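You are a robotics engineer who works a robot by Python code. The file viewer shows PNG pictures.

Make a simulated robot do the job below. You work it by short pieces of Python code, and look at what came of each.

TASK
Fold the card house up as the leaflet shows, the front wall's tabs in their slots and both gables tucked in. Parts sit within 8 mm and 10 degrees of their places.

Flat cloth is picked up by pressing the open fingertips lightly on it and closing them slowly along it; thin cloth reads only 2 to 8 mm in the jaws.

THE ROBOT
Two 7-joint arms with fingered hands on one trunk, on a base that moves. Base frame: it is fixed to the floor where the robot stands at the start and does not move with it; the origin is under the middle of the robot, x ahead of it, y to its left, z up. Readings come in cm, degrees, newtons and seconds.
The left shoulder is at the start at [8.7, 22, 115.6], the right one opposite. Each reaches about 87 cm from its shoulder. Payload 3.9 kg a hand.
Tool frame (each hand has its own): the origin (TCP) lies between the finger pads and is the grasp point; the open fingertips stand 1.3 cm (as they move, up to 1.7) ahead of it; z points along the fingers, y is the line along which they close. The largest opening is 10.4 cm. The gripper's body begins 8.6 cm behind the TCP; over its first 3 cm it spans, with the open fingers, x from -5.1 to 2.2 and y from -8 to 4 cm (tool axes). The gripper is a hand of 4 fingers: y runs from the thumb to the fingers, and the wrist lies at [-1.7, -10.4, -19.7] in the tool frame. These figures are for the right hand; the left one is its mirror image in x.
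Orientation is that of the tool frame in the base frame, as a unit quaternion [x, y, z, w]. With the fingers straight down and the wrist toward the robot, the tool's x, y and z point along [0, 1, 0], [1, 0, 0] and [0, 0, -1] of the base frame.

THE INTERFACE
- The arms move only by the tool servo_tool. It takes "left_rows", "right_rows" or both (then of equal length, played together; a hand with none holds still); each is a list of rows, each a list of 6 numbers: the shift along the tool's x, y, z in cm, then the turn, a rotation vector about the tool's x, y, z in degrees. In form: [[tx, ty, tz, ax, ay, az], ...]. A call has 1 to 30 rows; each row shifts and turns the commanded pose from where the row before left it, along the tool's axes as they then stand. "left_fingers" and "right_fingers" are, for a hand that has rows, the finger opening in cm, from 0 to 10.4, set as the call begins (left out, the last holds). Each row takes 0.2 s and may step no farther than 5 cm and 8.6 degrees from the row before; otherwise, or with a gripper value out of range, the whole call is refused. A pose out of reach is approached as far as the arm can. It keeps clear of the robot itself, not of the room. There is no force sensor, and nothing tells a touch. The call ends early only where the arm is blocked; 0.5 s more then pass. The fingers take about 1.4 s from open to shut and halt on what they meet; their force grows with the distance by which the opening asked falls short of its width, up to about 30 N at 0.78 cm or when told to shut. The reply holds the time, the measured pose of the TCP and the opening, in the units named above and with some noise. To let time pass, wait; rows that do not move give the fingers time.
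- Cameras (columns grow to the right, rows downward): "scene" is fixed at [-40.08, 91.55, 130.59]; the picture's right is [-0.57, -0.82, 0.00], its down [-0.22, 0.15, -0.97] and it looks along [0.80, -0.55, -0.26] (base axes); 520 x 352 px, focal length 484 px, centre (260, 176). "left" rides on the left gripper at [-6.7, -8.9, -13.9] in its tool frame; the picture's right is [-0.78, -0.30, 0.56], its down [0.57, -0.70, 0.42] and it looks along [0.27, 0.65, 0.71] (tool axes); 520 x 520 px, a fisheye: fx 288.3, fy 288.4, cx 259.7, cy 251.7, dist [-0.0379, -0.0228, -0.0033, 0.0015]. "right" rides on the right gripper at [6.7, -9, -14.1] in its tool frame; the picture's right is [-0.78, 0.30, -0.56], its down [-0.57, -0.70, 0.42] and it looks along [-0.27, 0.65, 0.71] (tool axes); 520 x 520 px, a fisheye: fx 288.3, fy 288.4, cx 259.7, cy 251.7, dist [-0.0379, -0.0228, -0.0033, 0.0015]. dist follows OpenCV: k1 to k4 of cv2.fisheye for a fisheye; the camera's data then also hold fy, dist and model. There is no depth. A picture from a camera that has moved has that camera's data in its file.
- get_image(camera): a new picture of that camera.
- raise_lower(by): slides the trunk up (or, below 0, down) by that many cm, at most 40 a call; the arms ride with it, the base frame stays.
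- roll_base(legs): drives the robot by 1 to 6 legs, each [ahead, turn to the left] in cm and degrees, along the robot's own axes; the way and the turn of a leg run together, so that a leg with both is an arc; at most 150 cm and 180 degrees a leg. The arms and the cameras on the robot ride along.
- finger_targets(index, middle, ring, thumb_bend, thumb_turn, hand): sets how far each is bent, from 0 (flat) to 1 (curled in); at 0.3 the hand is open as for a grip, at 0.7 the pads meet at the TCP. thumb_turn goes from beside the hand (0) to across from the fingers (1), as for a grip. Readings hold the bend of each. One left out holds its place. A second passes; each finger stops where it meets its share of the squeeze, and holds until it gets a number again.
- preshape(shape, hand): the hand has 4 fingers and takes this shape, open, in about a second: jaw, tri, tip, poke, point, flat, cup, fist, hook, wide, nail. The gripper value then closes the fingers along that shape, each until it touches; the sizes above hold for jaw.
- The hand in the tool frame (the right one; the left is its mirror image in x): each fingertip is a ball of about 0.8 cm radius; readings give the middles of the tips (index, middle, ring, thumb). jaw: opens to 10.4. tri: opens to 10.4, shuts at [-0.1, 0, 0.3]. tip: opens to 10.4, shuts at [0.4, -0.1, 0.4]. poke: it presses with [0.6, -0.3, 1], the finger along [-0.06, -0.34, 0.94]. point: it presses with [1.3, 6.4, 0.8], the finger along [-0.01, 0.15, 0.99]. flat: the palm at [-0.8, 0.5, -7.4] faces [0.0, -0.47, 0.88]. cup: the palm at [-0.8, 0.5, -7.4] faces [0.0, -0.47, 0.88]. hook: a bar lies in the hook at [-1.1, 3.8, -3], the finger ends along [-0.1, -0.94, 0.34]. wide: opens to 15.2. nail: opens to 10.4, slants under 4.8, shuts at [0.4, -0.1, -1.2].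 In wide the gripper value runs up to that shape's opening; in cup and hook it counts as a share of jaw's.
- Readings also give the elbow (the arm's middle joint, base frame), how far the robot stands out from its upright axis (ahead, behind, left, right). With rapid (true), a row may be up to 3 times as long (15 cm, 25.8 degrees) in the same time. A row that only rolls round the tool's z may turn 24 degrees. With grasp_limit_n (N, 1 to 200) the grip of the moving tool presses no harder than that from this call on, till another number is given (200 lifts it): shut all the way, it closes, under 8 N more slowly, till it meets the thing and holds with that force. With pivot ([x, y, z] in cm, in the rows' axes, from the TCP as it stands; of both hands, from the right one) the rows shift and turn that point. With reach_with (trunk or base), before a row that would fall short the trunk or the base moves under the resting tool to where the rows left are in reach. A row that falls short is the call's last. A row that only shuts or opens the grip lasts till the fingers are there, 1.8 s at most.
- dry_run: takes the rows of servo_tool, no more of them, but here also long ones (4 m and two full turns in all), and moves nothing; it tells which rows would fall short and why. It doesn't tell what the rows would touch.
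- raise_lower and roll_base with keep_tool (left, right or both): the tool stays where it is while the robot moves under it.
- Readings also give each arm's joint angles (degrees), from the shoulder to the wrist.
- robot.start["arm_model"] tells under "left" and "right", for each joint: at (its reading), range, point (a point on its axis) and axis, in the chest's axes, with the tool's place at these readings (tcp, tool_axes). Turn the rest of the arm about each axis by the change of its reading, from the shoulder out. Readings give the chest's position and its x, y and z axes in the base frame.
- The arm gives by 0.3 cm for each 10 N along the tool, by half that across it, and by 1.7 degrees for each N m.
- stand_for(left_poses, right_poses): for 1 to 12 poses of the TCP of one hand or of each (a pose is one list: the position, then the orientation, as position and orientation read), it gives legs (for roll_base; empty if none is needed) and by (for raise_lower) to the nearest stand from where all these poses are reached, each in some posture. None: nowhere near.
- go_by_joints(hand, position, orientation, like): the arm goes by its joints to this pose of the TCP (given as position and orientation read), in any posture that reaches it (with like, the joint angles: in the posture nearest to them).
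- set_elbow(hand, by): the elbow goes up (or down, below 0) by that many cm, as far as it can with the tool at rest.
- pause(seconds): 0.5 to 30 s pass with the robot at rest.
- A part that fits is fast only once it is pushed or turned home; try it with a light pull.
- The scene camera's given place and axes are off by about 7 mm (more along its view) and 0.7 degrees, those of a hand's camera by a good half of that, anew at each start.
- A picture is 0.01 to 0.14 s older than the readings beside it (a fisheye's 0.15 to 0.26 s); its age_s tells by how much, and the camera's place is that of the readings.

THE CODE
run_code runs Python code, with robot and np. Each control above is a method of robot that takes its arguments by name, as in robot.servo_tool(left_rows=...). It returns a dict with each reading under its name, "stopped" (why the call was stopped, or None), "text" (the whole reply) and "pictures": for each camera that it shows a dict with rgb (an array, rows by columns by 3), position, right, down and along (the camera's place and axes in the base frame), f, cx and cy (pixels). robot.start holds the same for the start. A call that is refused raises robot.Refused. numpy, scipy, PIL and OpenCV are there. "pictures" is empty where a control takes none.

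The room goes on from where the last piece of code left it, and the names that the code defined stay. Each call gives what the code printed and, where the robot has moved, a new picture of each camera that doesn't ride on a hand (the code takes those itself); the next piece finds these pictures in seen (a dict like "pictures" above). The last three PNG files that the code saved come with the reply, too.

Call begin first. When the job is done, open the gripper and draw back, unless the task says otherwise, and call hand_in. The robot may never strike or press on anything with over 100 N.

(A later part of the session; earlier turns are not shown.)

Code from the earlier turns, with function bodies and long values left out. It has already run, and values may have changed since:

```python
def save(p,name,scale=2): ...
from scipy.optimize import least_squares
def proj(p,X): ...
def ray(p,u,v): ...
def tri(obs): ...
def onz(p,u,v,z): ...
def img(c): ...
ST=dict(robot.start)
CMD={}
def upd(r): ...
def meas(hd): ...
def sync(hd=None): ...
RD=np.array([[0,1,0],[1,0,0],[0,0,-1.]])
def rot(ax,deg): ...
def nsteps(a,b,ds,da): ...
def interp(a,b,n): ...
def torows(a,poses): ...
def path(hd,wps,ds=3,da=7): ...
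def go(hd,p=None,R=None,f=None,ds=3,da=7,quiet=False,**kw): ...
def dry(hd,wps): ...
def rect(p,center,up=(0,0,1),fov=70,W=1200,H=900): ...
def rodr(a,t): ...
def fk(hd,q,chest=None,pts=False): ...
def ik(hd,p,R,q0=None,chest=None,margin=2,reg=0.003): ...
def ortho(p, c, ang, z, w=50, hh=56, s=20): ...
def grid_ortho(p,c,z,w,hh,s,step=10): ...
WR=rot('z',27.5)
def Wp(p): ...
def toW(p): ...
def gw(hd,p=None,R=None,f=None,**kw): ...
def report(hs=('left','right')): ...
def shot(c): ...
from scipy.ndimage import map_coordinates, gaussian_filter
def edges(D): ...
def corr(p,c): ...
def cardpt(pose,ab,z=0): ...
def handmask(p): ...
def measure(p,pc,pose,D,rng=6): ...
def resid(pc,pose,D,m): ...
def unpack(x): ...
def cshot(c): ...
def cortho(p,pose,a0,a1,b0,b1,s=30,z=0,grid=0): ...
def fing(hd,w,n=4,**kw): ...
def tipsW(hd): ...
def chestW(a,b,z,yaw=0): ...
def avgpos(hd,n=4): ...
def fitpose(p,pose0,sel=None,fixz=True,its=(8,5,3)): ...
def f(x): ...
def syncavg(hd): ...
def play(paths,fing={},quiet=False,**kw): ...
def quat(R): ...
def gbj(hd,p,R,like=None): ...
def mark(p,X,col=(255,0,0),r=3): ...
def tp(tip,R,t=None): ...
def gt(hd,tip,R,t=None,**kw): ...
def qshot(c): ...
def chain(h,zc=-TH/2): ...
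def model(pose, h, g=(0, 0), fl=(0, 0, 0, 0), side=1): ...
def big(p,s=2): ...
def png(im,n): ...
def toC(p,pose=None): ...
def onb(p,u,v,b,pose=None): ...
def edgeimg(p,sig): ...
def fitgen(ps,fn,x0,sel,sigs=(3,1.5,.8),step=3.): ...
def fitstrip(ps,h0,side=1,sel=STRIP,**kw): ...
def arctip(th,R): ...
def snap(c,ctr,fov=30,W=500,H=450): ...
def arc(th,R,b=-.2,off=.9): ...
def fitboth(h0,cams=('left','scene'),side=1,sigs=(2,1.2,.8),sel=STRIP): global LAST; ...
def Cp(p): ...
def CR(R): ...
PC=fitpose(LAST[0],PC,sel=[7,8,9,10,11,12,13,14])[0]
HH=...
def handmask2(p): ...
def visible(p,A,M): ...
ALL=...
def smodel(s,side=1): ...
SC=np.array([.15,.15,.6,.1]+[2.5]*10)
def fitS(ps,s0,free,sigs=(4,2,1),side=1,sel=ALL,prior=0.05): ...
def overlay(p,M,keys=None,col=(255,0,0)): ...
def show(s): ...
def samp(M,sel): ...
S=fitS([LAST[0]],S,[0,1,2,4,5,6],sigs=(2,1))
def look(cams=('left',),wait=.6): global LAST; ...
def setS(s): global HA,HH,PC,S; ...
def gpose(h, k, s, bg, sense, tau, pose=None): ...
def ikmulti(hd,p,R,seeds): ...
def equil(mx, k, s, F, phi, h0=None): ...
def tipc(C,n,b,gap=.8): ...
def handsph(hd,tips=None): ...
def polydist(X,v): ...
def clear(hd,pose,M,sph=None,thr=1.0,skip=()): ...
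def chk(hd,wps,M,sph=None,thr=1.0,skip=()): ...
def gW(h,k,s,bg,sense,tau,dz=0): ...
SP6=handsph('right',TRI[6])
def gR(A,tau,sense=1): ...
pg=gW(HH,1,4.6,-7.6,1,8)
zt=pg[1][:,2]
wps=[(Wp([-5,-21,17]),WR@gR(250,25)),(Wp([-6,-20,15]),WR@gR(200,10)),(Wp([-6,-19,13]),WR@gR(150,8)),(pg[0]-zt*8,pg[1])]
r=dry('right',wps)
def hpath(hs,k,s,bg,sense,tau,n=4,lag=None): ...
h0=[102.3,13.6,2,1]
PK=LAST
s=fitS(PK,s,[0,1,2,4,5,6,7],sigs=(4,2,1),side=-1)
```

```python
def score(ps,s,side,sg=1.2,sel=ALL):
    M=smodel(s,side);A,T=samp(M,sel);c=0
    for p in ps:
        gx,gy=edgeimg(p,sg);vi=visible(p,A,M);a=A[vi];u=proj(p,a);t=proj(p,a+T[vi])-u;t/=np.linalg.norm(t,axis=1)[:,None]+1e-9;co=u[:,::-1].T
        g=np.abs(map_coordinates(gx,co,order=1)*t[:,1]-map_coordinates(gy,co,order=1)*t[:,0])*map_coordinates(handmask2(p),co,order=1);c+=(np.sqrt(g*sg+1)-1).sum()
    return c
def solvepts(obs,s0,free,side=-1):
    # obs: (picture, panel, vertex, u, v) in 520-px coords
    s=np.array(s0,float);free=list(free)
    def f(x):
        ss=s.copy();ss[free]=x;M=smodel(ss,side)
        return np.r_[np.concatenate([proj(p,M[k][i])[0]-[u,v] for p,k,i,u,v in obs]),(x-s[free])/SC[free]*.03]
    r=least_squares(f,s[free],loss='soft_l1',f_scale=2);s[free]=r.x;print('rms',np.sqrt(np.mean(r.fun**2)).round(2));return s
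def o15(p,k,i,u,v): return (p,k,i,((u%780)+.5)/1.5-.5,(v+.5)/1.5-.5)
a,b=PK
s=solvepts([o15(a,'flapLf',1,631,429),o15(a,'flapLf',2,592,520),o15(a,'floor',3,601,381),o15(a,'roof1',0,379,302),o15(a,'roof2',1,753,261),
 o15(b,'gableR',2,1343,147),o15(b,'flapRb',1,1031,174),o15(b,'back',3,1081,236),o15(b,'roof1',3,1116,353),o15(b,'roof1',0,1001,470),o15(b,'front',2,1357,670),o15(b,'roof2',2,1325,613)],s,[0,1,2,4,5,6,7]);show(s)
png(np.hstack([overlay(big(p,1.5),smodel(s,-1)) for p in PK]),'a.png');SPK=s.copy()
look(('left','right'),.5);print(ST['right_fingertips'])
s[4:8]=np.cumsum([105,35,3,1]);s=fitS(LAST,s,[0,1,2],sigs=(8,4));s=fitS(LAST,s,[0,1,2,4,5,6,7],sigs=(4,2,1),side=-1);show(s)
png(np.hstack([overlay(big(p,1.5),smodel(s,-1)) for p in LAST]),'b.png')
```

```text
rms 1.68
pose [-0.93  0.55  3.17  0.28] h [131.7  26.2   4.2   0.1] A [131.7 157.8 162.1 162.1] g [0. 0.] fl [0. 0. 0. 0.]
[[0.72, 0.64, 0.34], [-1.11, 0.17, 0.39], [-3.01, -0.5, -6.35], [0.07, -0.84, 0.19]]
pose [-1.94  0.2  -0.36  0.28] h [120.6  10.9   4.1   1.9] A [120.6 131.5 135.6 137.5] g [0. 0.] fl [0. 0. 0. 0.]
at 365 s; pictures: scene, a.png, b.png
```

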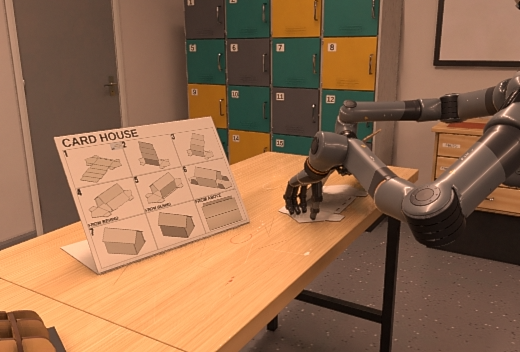

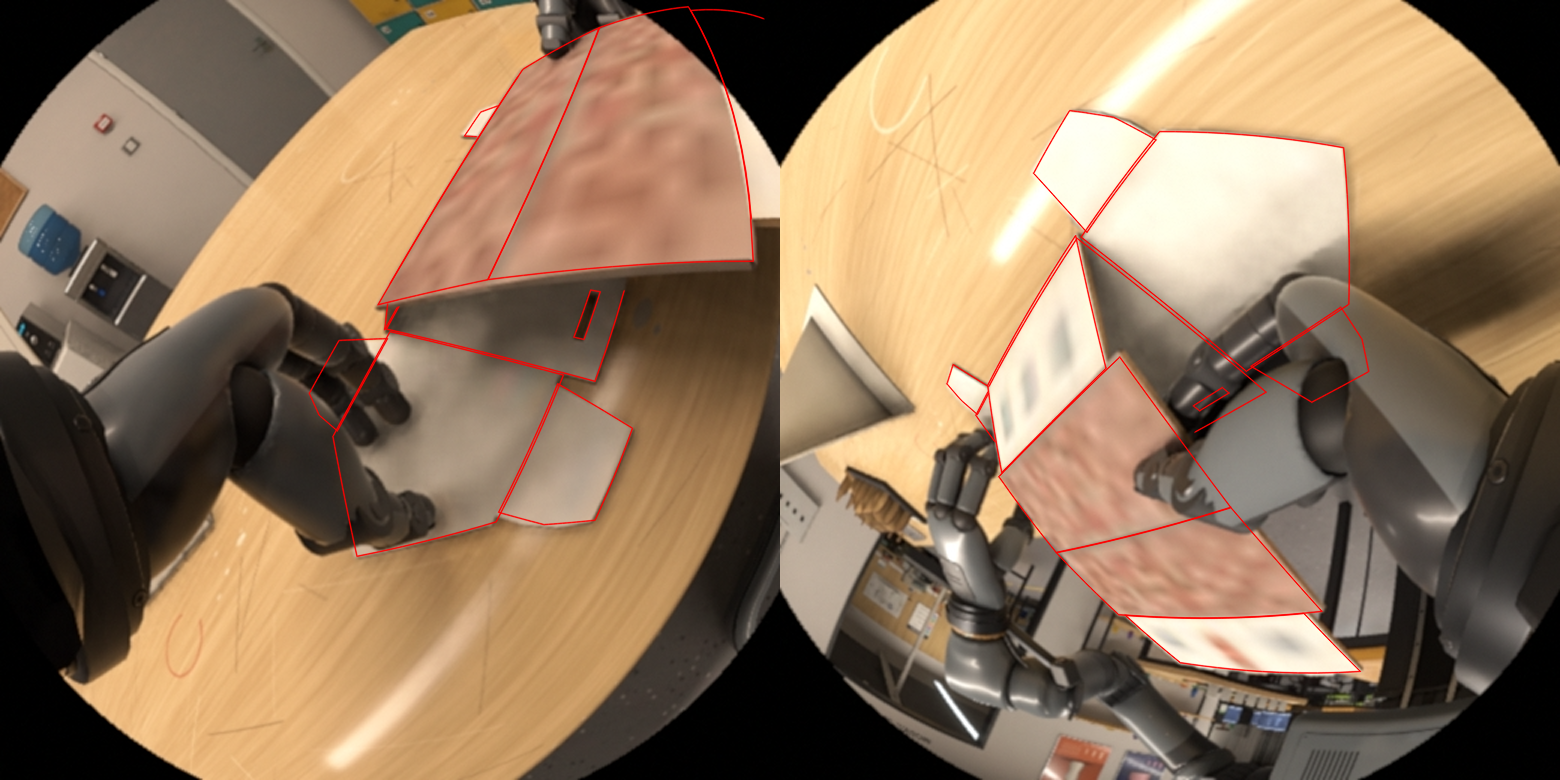

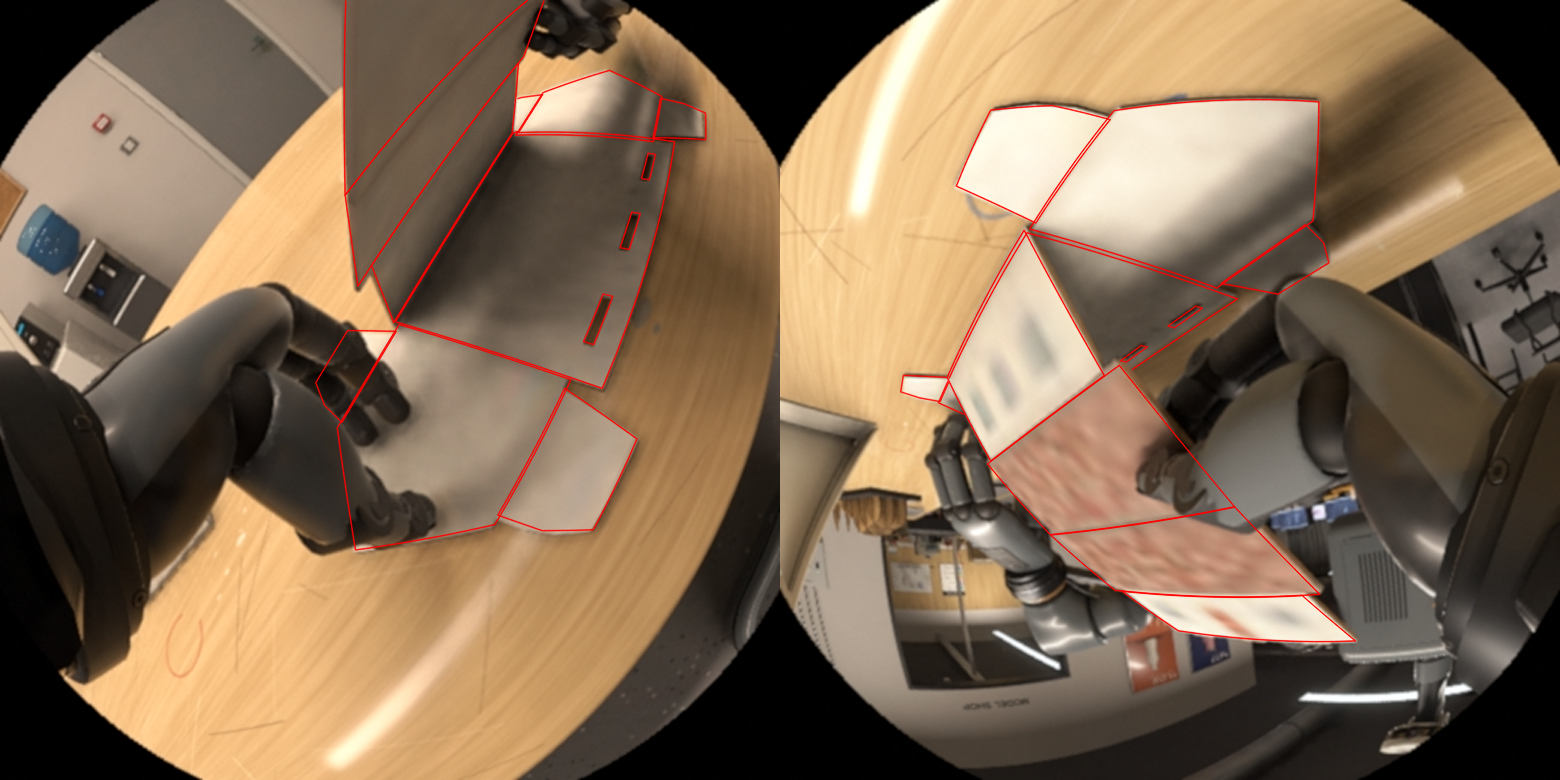

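```python
setS(s)
play({'right':hpath([[118,20,2,1],[102,14,2,1]],1,4.6,-7.6,1,8,n=5)})
fing('right',5,6)
p_,R_=CMD['right'];go('right',p_-R_[:,2]*7,R_,ds=2)
look(('left','right'),1.0)
s=S.copy();s[4:8]=np.cumsum([102,14,2,1]);s=fitS(LAST,s,[0,1,2],sigs=(6,3));s=fitS(LAST,s,[0,1,2,4,5,6,7],sigs=(2,1),side=-1);setS(s)
png(np.hstack([overlay(big(p,1.5),smodel(s,-1)) for p in LAST]),'b.png')
```

```text
pose [-1.94  0.2  -0.36  0.28] h [120.6  10.9   4.1   1.9] A [120.6 131.5 135.6 137.5] g [0. 0.] fl [0. 0. 0. 0.]
Traceback (most recent call last):
  File "code72", line 3, in <module>
    play({'right':hpath([[118,20,2,1],[102,14,2,1]],1,4.6,-7.6,1,8,n=5)})
    ~~~~^^^^^^^^^^^^^^^^^^^^^^^^^^^^^^^^^^^^^^^^^^^^^^^^^^^^^^^^^^^^^^^^^
Refused: row 1 steps farther than a row can; nothing moved
at 365 s; pictures: scene
```

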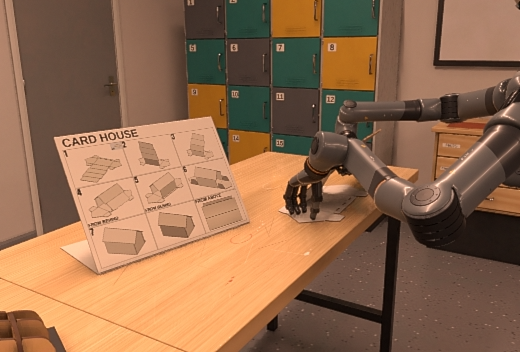

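```python
ps_=gW([106,16,2,1],1,4.6,-7.6,1,8);go('right',*ps_,ds=.8,da=4)
fing('right',5,6)
p_,R_=CMD['right'];go('right',p_-R_[:,2]*7,R_,ds=2)
look(('left','right'),1.0)
s=S.copy();s[4:8]=np.cumsum([102,14,2,1]);s=fitS(LAST,s,[0,1,2],sigs=(6,3));s=fitS(LAST,s,[0,1,2,4,5,6,7],sigs=(2,1),side=-1);setS(s)
png(np.hstack([overlay(big(p,1.5),smodel(s,-1)) for p in LAST]),'b.png')
```

```text
right W [-5.96 -7.65 10.73] err [0.22 0.05 0.02] 0.5deg w 0.0 q [64, 37, -52, 46, 145, -108, 142] t 366.8
EXTRA ['right hand out of reach, approached as far as the arm can: row 4 (row 4: joint 6 at its end (1 is at the shoulder); short by 0.9 cm and 0.0 degrees)']
right W [ -5.74 -13.81  10.  ] err [-0.03  0.83  0.11] 0.3deg w 4.99 q [72, 38, -73, 32, 160, -115, 130] t 370.9
pose [-1.98  0.27 -0.5   0.28] h [107.9   9.7   0.9   4.7] A [107.9 117.6 118.6 123.3] g [0. 0.] fl [0. 0. 0. 0.]
at 372 s; pictures: scene, b.png
```

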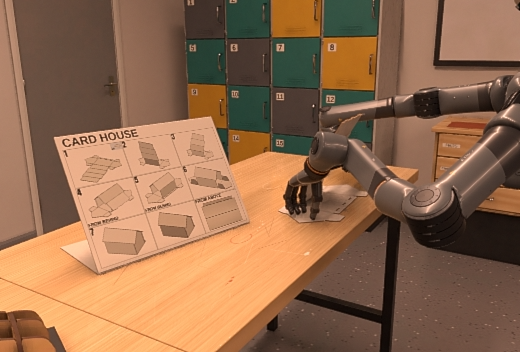

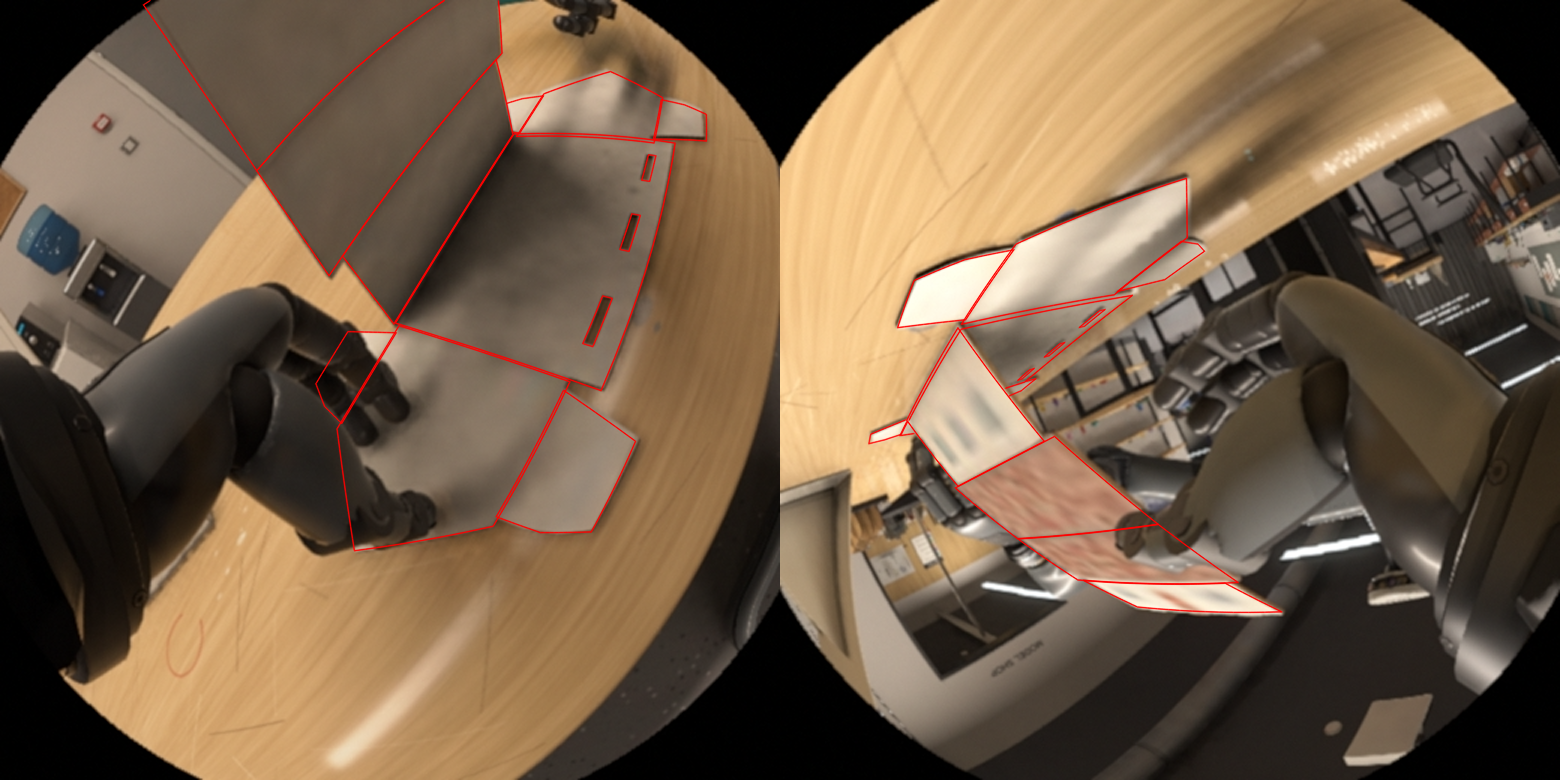

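```python
syncavg('right')
wps=[(Wp([-8,-19,13]),WR@gR(150,8)),(Wp([-9,-21,16]),WR@gR(200,10)),(Wp([-12,-22,20]),WR@gR(250,25)),(Wp([-18,-20,24]),WR@rot('z',20)@rot('y',-10)@RD)]
chk('right',wps,smodel(S,0),SP6,thr=3);r=dry('right',wps)
if 'every row' in r['text']: play({'right':path('right',wps,ds=2.5)})
upd(robot.preshape(shape='jaw',hand='right'));fing('right',2,5);print(ST['right_fingertips'])
TM=np.array(ST['right_fingertips'][1]);P,A=chain(HH,.15);print('edge',Cp([P[-1][0],0,P[-1][1]]))
RB=rot('y',-8)@RD
for th,rad in((126,25),(110,24.5),(90,24.5),(70,24.5),(52,24.5)):
    ps_=tp(arc(th,rad,1,0),RB,TM);print(th,ik('right',*ps_))
```

```text
clear {} ikerr 1.68 [ 15. 145.   0. 142. 116. -19.  34.]
right hand would fall short: row 4 (row 4: joint 2, 4 at its end (1 is at the shoulder); short by 0.7 cm and 6.0 degrees; another posture of the arm reaches the last pose; with reach_with the robot looks for a place from which the rows are in reach)
right fingertips at the last pose, as now bent (base frame): [[63.0, -20.6, 109.3], [64.5, -22.1, 109.3], [62.6, -27.0, 114.3], [59.2, -26.2, 108.2]]
[[0.85, 1.8, 0.49], [-1.11, 1.84, 0.41], [-3.12, 1.79, 0.03], [-0.02, -1.73, 0.24]]
edge [-14.49   0.38  25.15]
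126 (array([ 95.3 ,  52.14, -78.28, 137.67,  56.34, -92.15, 106.54]), 0.005423897350702538)
110 (array([ 97.64,  51.95, -77.86, 126.19,  59.01, -86.38,  97.3 ]), 0.004883053968016201)
90 (array([ 98.45,  47.41, -79.06, 108.89,  59.78, -79.39,  86.58]), 0.00925047893332916)
70 (array([103.68,  40.17, -89.52,  89.38,  64.38, -66.22,  79.9 ]), 0.004085020967919437)
52 (array([104.36,  29.47, -98.61,  69.1 ,  70.64, -54.74,  73.43]), 0.0037430525130158787)
at 376 s; pictures: scene
```

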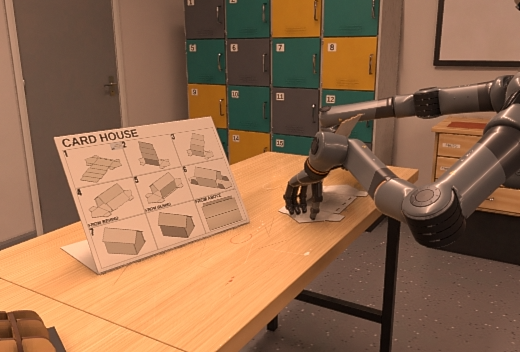

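```python
fing('right',5.5,5);TT=np.array(ST['right_fingertips'][3]);print(TT)
RB=rot('y',-3)@RD
wps=[(Wp([-7,-19,13]),WR@gR(150,8)),(Wp([-6,-21,16]),WR@gR(200,10)),(Wp([-5,-21,21]),WR@gR(250,25)),(Wp([-6,-19,29]),WR@rot('z',10)@RD),(Wp([-12.5,-8,30]),WR@RB),(Wp([-12.5,2,29]),WR@RB),(Wp([-12.5,2,22]),WR@RB)]
chk('right',wps,smodel(S,0),thr=2);r=dry('right',wps)
```

```text
[ 0.   -3.67  0.33]
clear {'thumbtip-front': 0.8, 'indextip-front': 1.9, 'middletip-front': 1.9} ikerr 0.0 [ 96.  51. -76. 125.  63. -87.  95.]
every row is in reach
right fingertips at the last pose, as now bent (base frame): [[59.0, 0.8, 106.9], [59.9, -1.0, 106.9], [60.9, -3.0, 107.3], [53.1, -3.3, 106.6]]
at 378 s; pictures: scene
```

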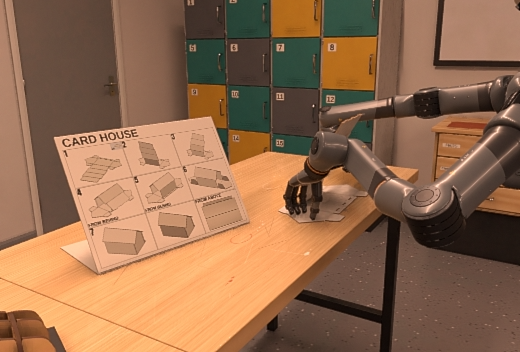

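```python
play({'right':path('right',wps,ds=2.5)})
play({'right':path('right',[tp(arc(t,24.7,2,-.85),RB,TT) for t in np.linspace(115,56,11)],ds=2.5)})
look(('left','scene'),.5);PK=LAST
play({'right':path('right',[tp(arc(t,24.7,2,-.85),RB,TT) for t in np.linspace(62,103,7)],ds=3)})
look(('left','scene'),.8)
s=S.copy();s[4:8]=np.cumsum([63,-5,-5,0]);s=fitS(PK,s,[4,5,6,7],sigs=(6,3));s=fitS(PK,s,[0,1,2,4,5,6,7],sigs=(2,1));show(s);im1=overlay(big(PK[0],1.5),smodel(s))
s[4:8]=np.cumsum([94,6,1,1]);s=fitS(LAST,s,[4,5,6,7],sigs=(6,3));s=fitS(LAST,s,[0,1,2,4,5,6,7],sigs=(2,1));setS(s)
png(np.hstack([im1,overlay(big(LAST[0],1.5),smodel(s))]),'a.png');png(np.hstack([overlay(rect(LAST[1],Wp([-3,0,14]),fov=18,W=700,H=700),smodel(S)),rect(PK[1],Wp([3,0,14]),fov=18,W=700,H=700)['rgb']]),'b.png')
```

```text
right W [-12.24   2.09  22.16] err [0.26 0.09 0.16] 0.5deg w 5.25 q [90, 49, -72, 124, 60, -90, 93] t 388.0
right W [15.06  1.97 21.58] err [ 0.14 -0.03 -0.04] 0.4deg w 5.32 q [98, 10, -75, 31, 68, -63, 46] t 392.8
right W [-4.05  2.03 24.5 ] err [ 0.52  0.03 -0.05] 0.4deg w 5.32 q [88, 42, -66, 106, 58, -88, 80] t 395.2
pose [-1.95  0.43  0.13  0.28] h [50.8  6.4 -1.5  1.3] A [50.8 57.1 55.6 56.8] g [0. 0.] fl [0. 0. 0. 0.]
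pose [-1.79  0.34  0.13  0.28] h [81.2 10.1  2.4 31.6] A [ 81.2  91.3  93.6 125.2] g [0. 0.] fl [0. 0. 0. 0.]
at 396 s; pictures: scene, a.png, b.png
```

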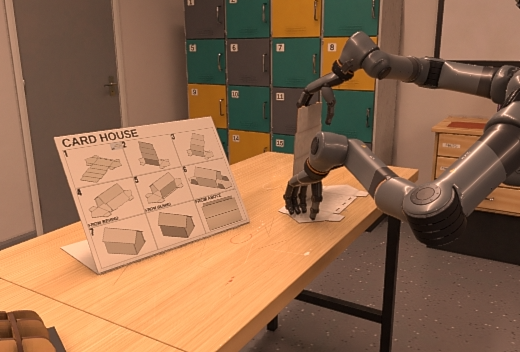

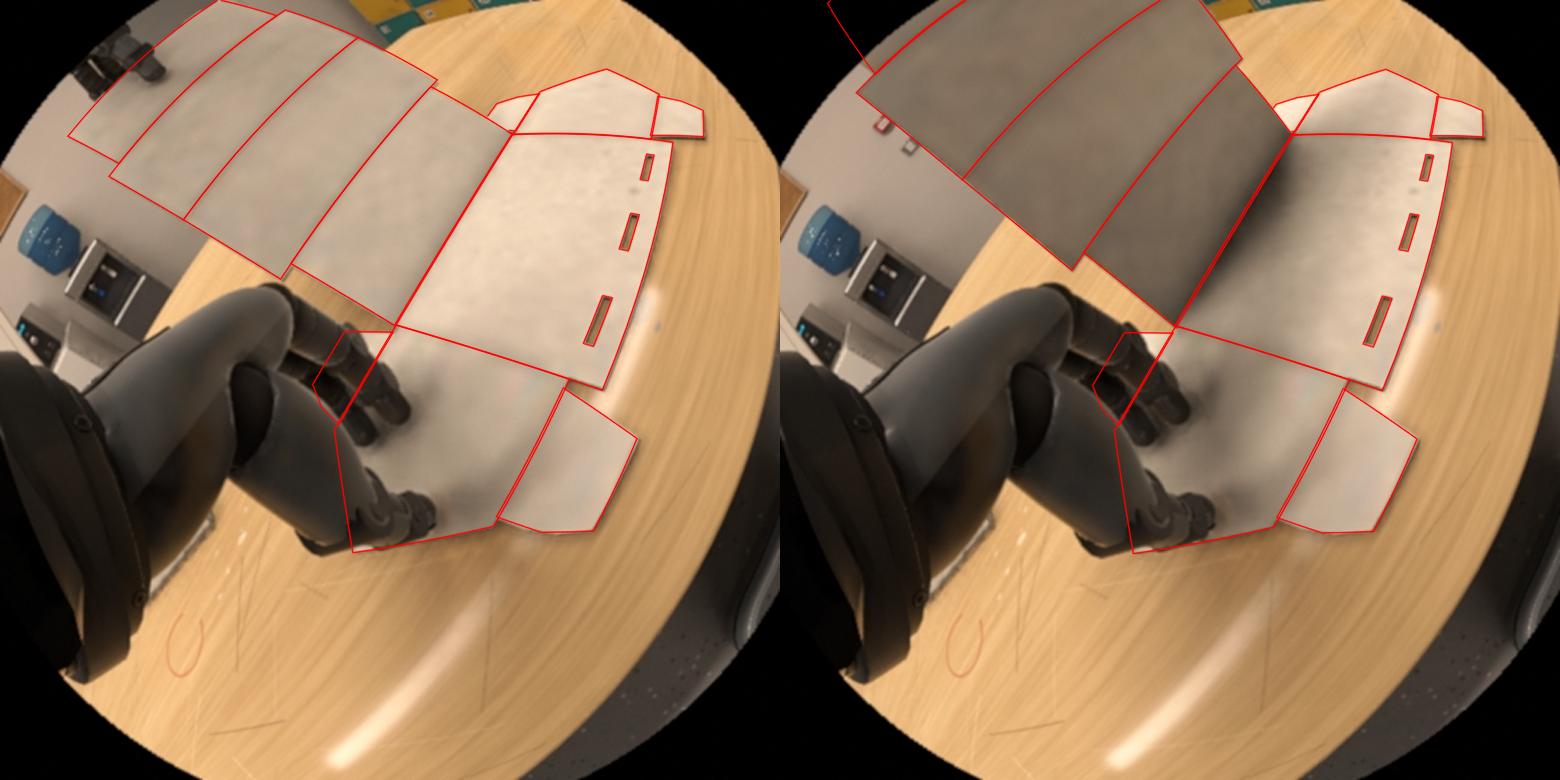

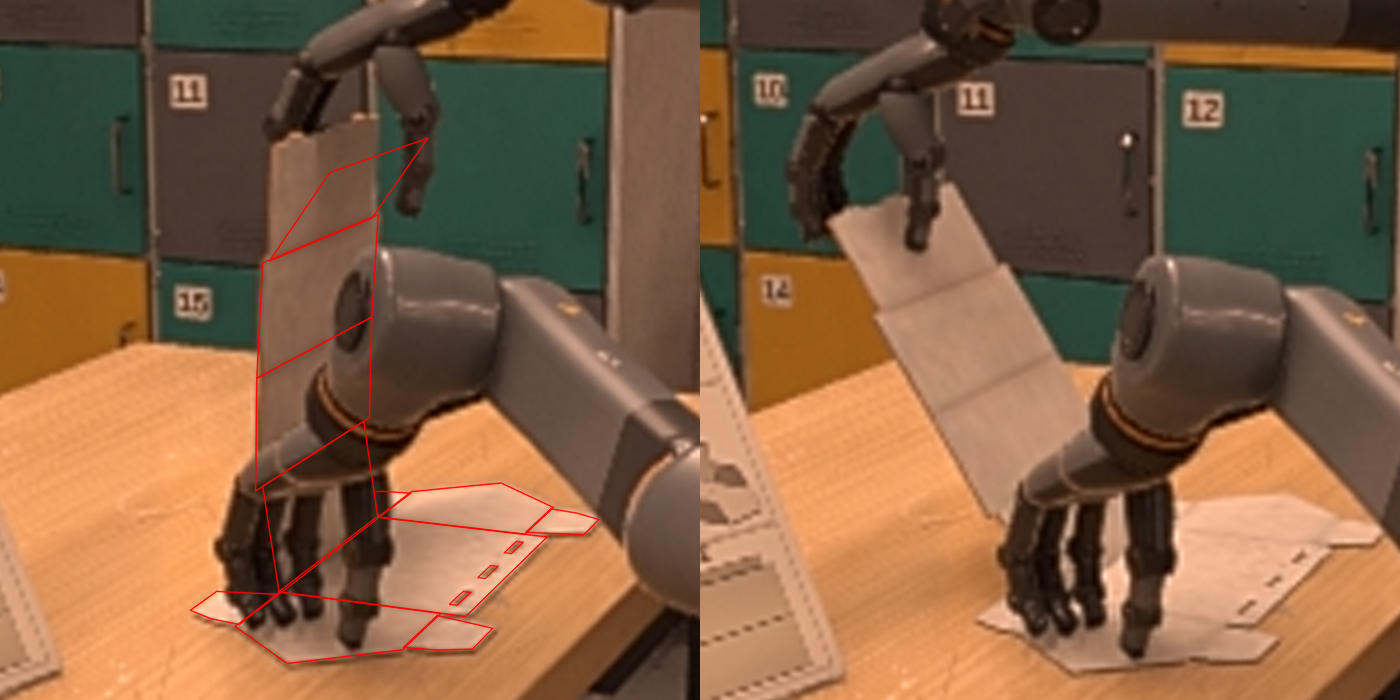

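```python
s=S.copy();s[7]=s[6]+1;setS(s);TM=np.array(ST['right_fingertips'][1])
pp=[tp(arc(t,np.interp(t,[85,120,145],[24.2,24,24]),2),RB,TM) for t in np.linspace(90,145,11)]
r=dry('right',pp[::2])
if 'every row' in r['text']:
    play({'right':path('right',pp,ds=3)})
    PK=[qshot('left'),qshot('left')][1:]
    play({'right':path('right',[tp(arc(t,24.2,2),RB,TM) for t in np.linspace(139,97,7)],ds=3.5)})
    look(('left','scene'),.8)
    s=S.copy();s[4:8]=np.cumsum([130,17,5,2]);s=fitS(PK,s,[4,5,6],sigs=(5,3,1.5),side=-1);show(s);im1=overlay(big(PK[0],1.5),smodel(s,-1))
    s[4:8]=np.cumsum([95,11,2,1]);s=fitS(LAST[:1],s,[4,5,6],sigs=(6,3));s=fitS(LAST[:1],s,[0,1,2,4,5,6],sigs=(2,1));s[7]=s[6]+1;setS(s)
    png(np.hstack([im1,overlay(big(LAST[0],1.5),smodel(s))]),'a.png');png(overlay(rect(LAST[1],Wp([-3,0,14]),fov=18,W=700,H=700),smodel(S)),'b.png')
```

```text
pose [-1.79  0.34  0.13  0.28] h [81.2 10.1  2.4  1. ] A [81.2 91.3 93.6 94.6] g [0. 0.] fl [0. 0. 0. 0.]
every row is in reach
right fingertips at the last pose, as now bent (base frame): [[48.0, -3.5, 99.7], [49.0, -5.4, 99.7], [50.0, -7.4, 100.1], [42.1, -7.7, 99.4]]
right W [-23.99   3.13  14.98] err [0.29 0.03 0.15] 0.3deg w 5.31 q [80, 43, -75, 142, 48, -103, 110] t 398.5
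right W [-6.82  3.07 24.69] err [ 0.36 -0.03  0.23] 0.3deg w 5.3 q [88, 42, -66, 110, 59, -91, 83] t 400.5
pose [-1.79  0.34  0.13  0.28] h [125.6  21.6   2.9   3.9] A [125.6 147.3 150.1 154. ] g [0. 0.] fl [0. 0. 0. 0.]
pose [-1.78  0.36  0.1   0.28] h [85.2 13.6  0.5  1. ] A [ 85.2  98.8  99.4 100.4] g [0. 0.] fl [0. 0. 0. 0.]
at 401 s; pictures: scene, a.png, b.png
```

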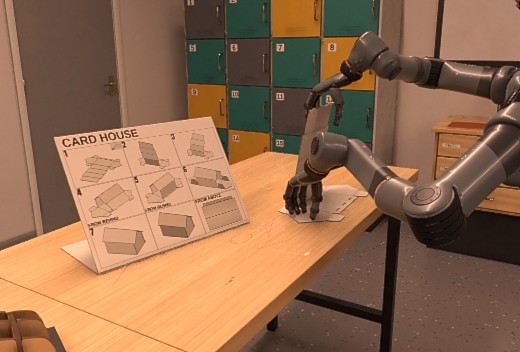

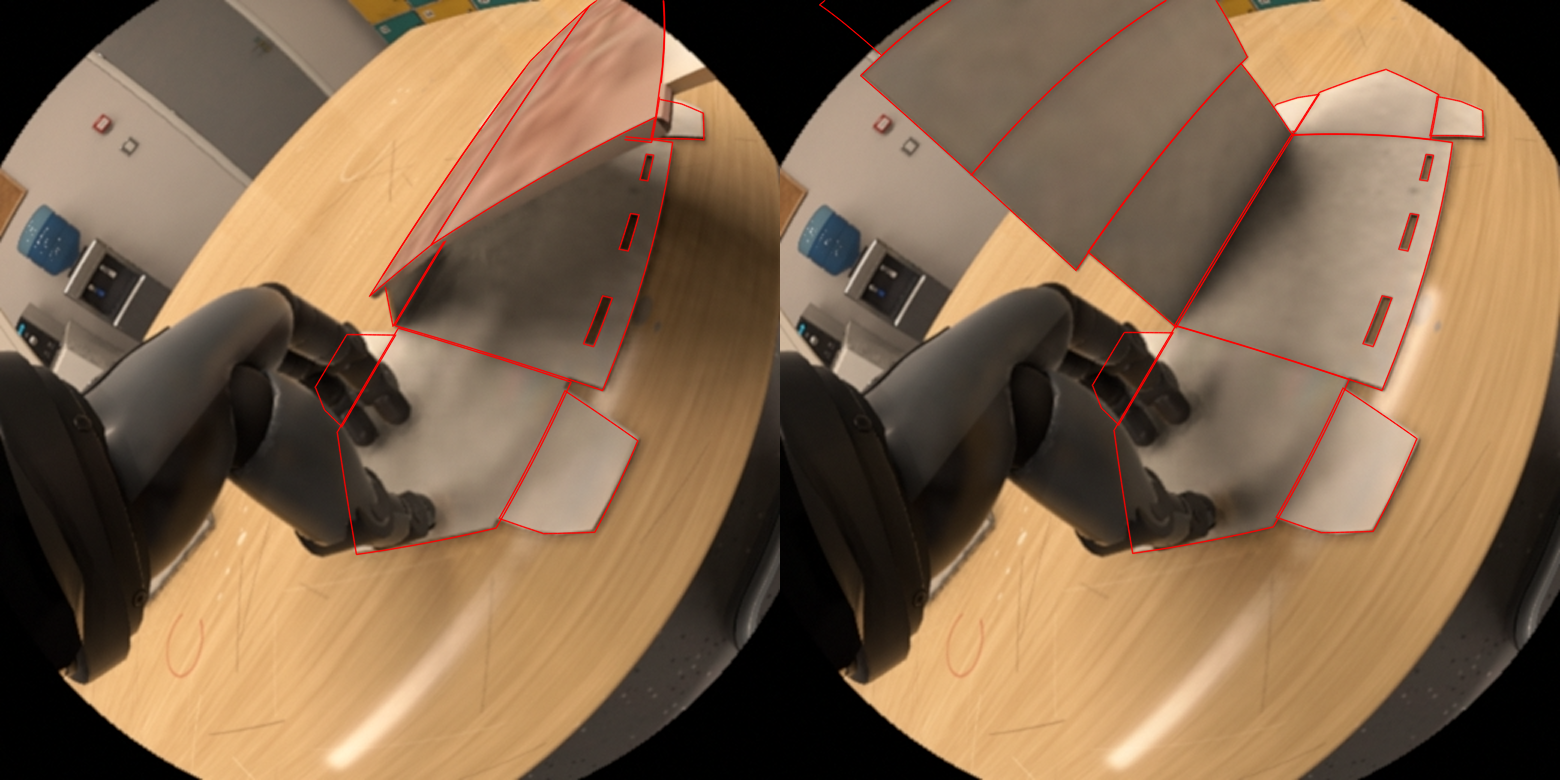

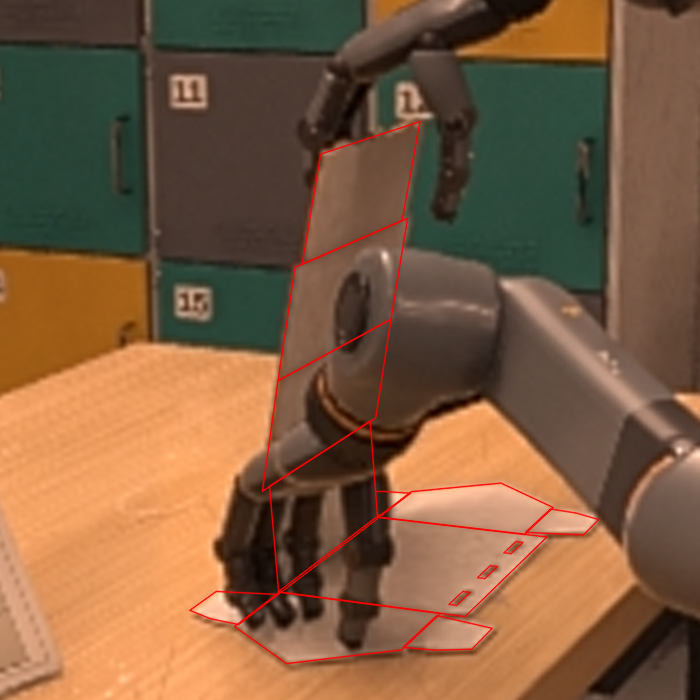

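```python
cl=CMD['left']
r=upd(robot.roll_base(legs=[[-9,0]],keep_tool='both'));print(r['stopped'],toW(ST['chest position']));syncavg('left');syncavg('right');report()
go('left',cl[0]+[0,0,-.2],cl[1])
look();s=fitS(LAST,S,[0,1,2,4,5,6],sigs=(2,1));s[7]=s[6]+1;setS(s)
def topW(h,pitch,s_=4.2,b=3.2):
    P,A=chain(h,.15);a=np.radians(A[3]);c=P[3]+s_*np.array([np.cos(a),np.sin(a)]);R=CR(rot('y',pitch)@RD)
    return (Wp(Cp([c[0],b,c[1]])-R[:,2]*.35),WR@R)
stg=[(list(HH),-8),([100,18,3,1],-20),([102,30,3,0],-28),([100,45,3,0],-38),([95,62,3,0],-48),([90,78,3,0],-57)]
def stpath(stg,n=4):
    out=[]
    for (a,pa),(b,pb) in zip(stg[:-1],stg[1:]):
        for u in np.linspace(0,1,n+1)[1:]: out.append(topW(np.array(a)+(np.array(b)-np.array(a))*u,pa+(pb-pa)*u))
    return out
r=dry('right',[topW(*x) for x in stg])
JS=np.array([[.7,.8,.4],[-1.1,.8,.4],[-3,.8,0],[0,-.9,.3]]);SJ0=handsph('right',JS)
for h,pt in stg:
    q,e=ik('right',*topW(h,pt));print(q.round(),round(e,2),clear('right',topW(h,pt),model(PC,h,side=0),SJ0,thr=2,skip=['front']))
```

```text
None [-73.68   0.24  31.13]
left W [-7.51 15.31  1.45] err [0. 0. 0.] 0.0deg w 3.57 q [40, 45, -38, 95, 52, -62, 12] t 404.3
right W [-6.87  2.93 24.48] err [-0. -0.  0.] 0.0deg w 5.3 q [90, 35, -68, 88, 58, -83, 72] t 404.3
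left W [-7.33 15.12  1.6 ] err [ 0.15 -0.25  0.7 ] 0.2deg w 3.65 q [40, 45, -39, 95, 52, -62, 12] t 404.9
pose [-1.84  0.43 -0.03  0.28] h [85.6 13.   1.1  1. ] A [ 85.6  98.6  99.7 100.7] g [0. 0.] fl [0. 0. 0. 0.]
every row is in reach
right fingertips at the last pose, as now bent (base frame): [[50.0, -1.9, 98.4], [51.0, -3.8, 98.4], [51.7, -5.9, 98.6], [46.9, -4.6, 92.4]]
[ 91.  34. -70.  84.  53. -79.  71.] 0.0 {}
[ 84.  42. -73. 112.  35. -86.  89.] 0.0 {}
[ 79.  43. -78. 121.  19. -91.  97.] 0.0 {}
[ 76.  41. -88. 124.   1. -95. 105.] 0.0 {}
[ 74.  38. -99. 121. -14. -99. 112.] 0.0 {}
[  74.   33. -109.  113.  -24. -104.  121.] 0.0 {}
at 405 s; pictures: scene
```

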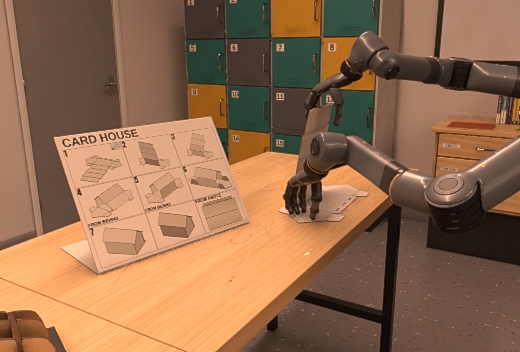

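```python
go('right',*topW(*stg[0]),ds=1)
fing('right',0,7,grasp_limit_n=14);print(ST['right_grip_width'],ST['right_fingertips'])
play({'right':stpath(stg[:4],4)})
look(('left','right','scene'),.5);print(ST['right_fingertips'])
s=S.copy();s[4:8]=np.cumsum([100,45,3,0]);s=fitS(LAST[:2],s,[4,5,6,7],sigs=(6,3),side=0);s=fitS(LAST[:2],s,[0,1,2,4,5,6,7],sigs=(2,1),side=0);show(s)
png(np.hstack([overlay(big(p,1.5),smodel(s,0)) for p in LAST[:2]]),'a.png')
```

```text
right W [-4.4   3.81 25.78] err [-0.12  0.18  0.05] 0.4deg w 5.3 q [91, 33, -69, 84, 53, -79, 71] t 406.5
0.0 [[0.64, 0.44, 0.34], [-1.1, 0.53, 0.38], [-3.03, 0.44, 0.1], [-0.05, -1.0, 0.29]]
right W [-18.95   3.65  17.72] err [-0.31  0.01  0.29] 0.6deg w 0.0 q [79, 42, -89, 125, 3, -95, 106] t 413.3
[[0.66, 0.43, 0.41], [-1.1, 0.53, 0.38], [-2.98, 0.28, 0.14], [-0.05, -1.0, 0.29]]
pose [-1.9   0.04 -0.52  0.28] h [103.9  40.8   4.5   8.7] A [103.9 144.8 149.2 157.9] g [0. 0.] fl [0. 0. 0. 0.]
at 414 s; pictures: scene, a.png
```

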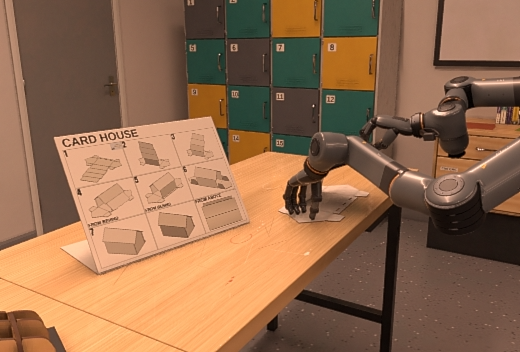

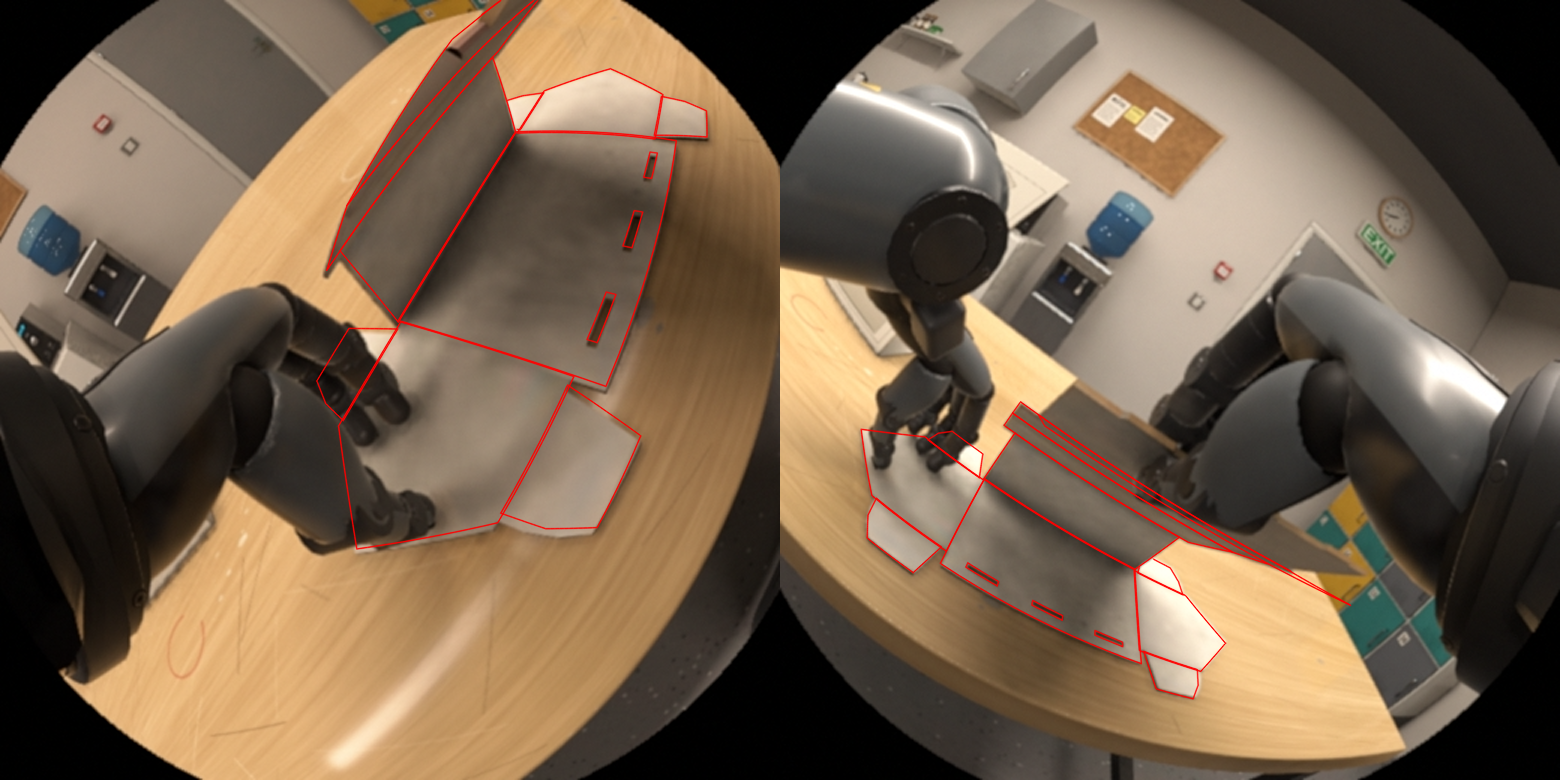

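```python
stg2=[stg[3],([96,62,3,-3],-54),([91,79,3,-5],-66)]
r=dry('right',[topW(*x) for x in stg2[1:]])
if 'every row' in r['text']:
    play({'right':stpath(stg2,4)})
    look(('left','right'),.5);PK=LAST
    play({'right':stpath([stg2[-1],([90,56,3,-3],-52)],5)})
    s=S.copy();s[4:8]=np.cumsum([95,75,3,-10]);s=fitS(PK[:1],s,[4,5,6,7],sigs=(6,3),side=-1);s=fitS(PK,s,[0,1,2,4,5,6,7],sigs=(2,1),side=-1);show(s)
    png(np.hstack([overlay(big(p,1.5),smodel(s,-1)) for p in PK]),'a.png')
```

```text
every row is in reach
right fingertips at the last pose, as now bent (base frame): [[48.5, -3.0, 95.5], [49.3, -4.6, 95.6], [49.9, -6.5, 95.5], [48.2, -4.0, 94.3]]
right W [-20.4    3.69  10.51] err [0.02 0.05 0.26] 0.2deg w 0.0 q [73, 30, -111, 107, -33, -108, 122] t 415.9
right W [-17.54   3.86  17.45] err [0.   0.22 0.06] 0.1deg w 0.0 q [74, 38, -94, 118, -17, -97, 109] t 417.9
pose [-1.87  0.28 -0.22  0.28] h [89.9 80.3  3.8 -4.9] A [ 89.9 170.2 174.1 169.1] g [0. 0.] fl [0. 0. 0. 0.]
at 418 s; pictures: scene, a.png
```

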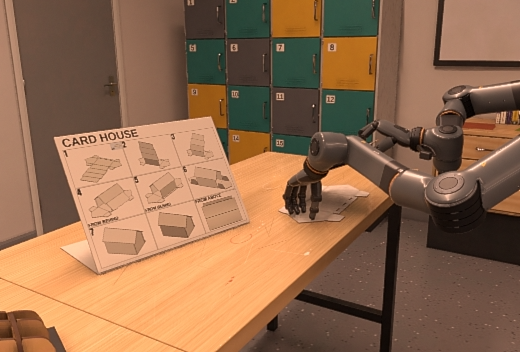

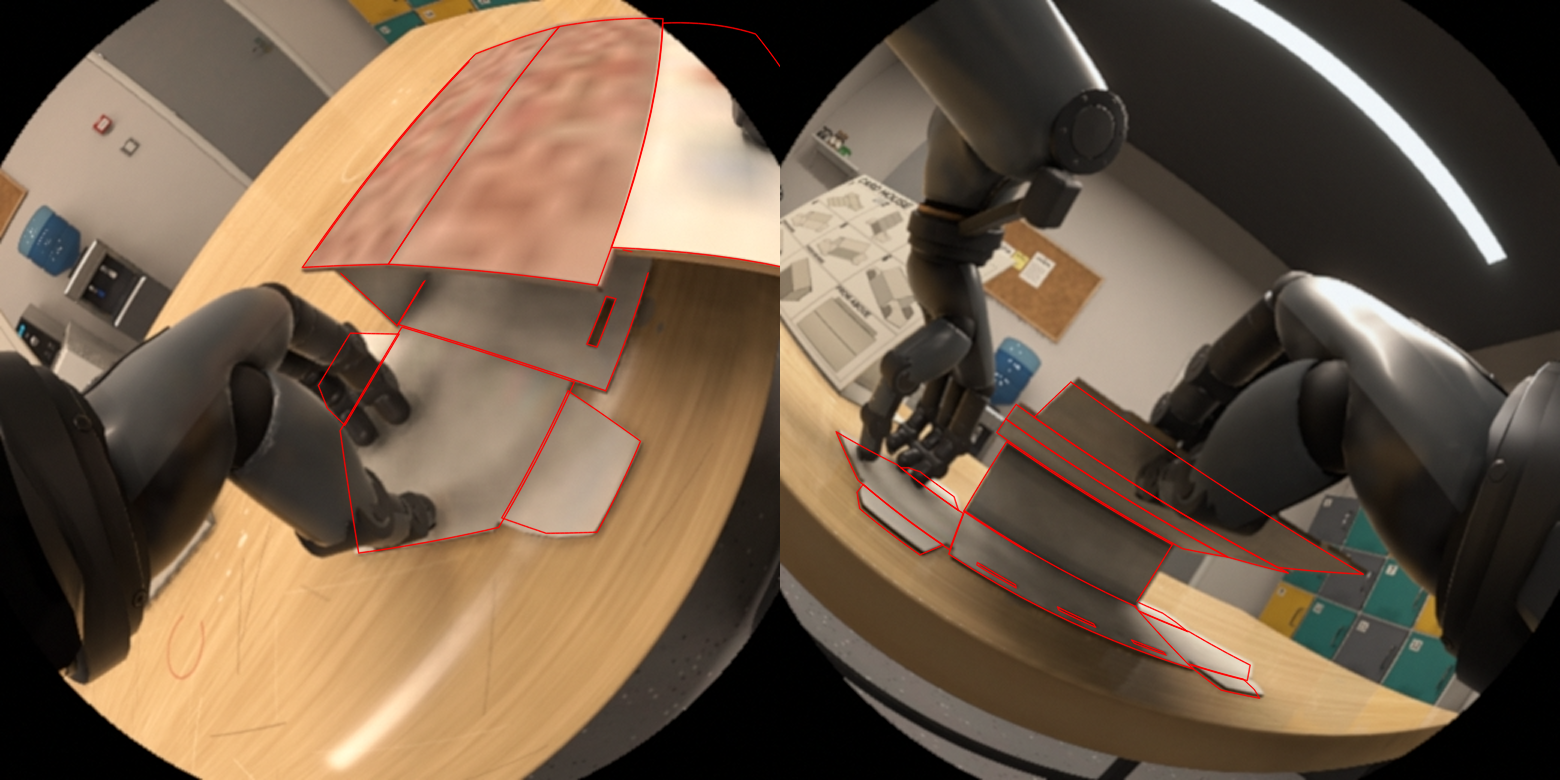

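```python
fing('right',6,6)
p_,R_=CMD['right'];go('right',p_-R_[:,2]*5,R_,ds=2)
look(('left','right','scene'),1.0)
s=s.copy();s[4:8]=np.cumsum([90,56,3,-2]);s=fitS(LAST[:2],s,[4,5,6,7],sigs=(6,3),side=0);s=fitS(LAST[:2],s,[0,1,2,4,5,6,7],sigs=(2,1),side=0);setS(s)
png(np.hstack([overlay(big(p,1.5),smodel(s,0)) for p in LAST[:2]]),'a.png')
```

```text
right W [-21.49   3.87  20.58] err [-0.01  0.23  0.12] 0.2deg w 5.78 q [76, 39, -92, 127, -15, -104, 105] t 422.0
pose [-1.99  0.15 -0.59  0.28] h [88.  53.1  9.1 18.2] A [ 88.  141.1 150.1 168.4] g [0. 0.] fl [0. 0. 0. 0.]
at 423 s; pictures: scene, a.png
```

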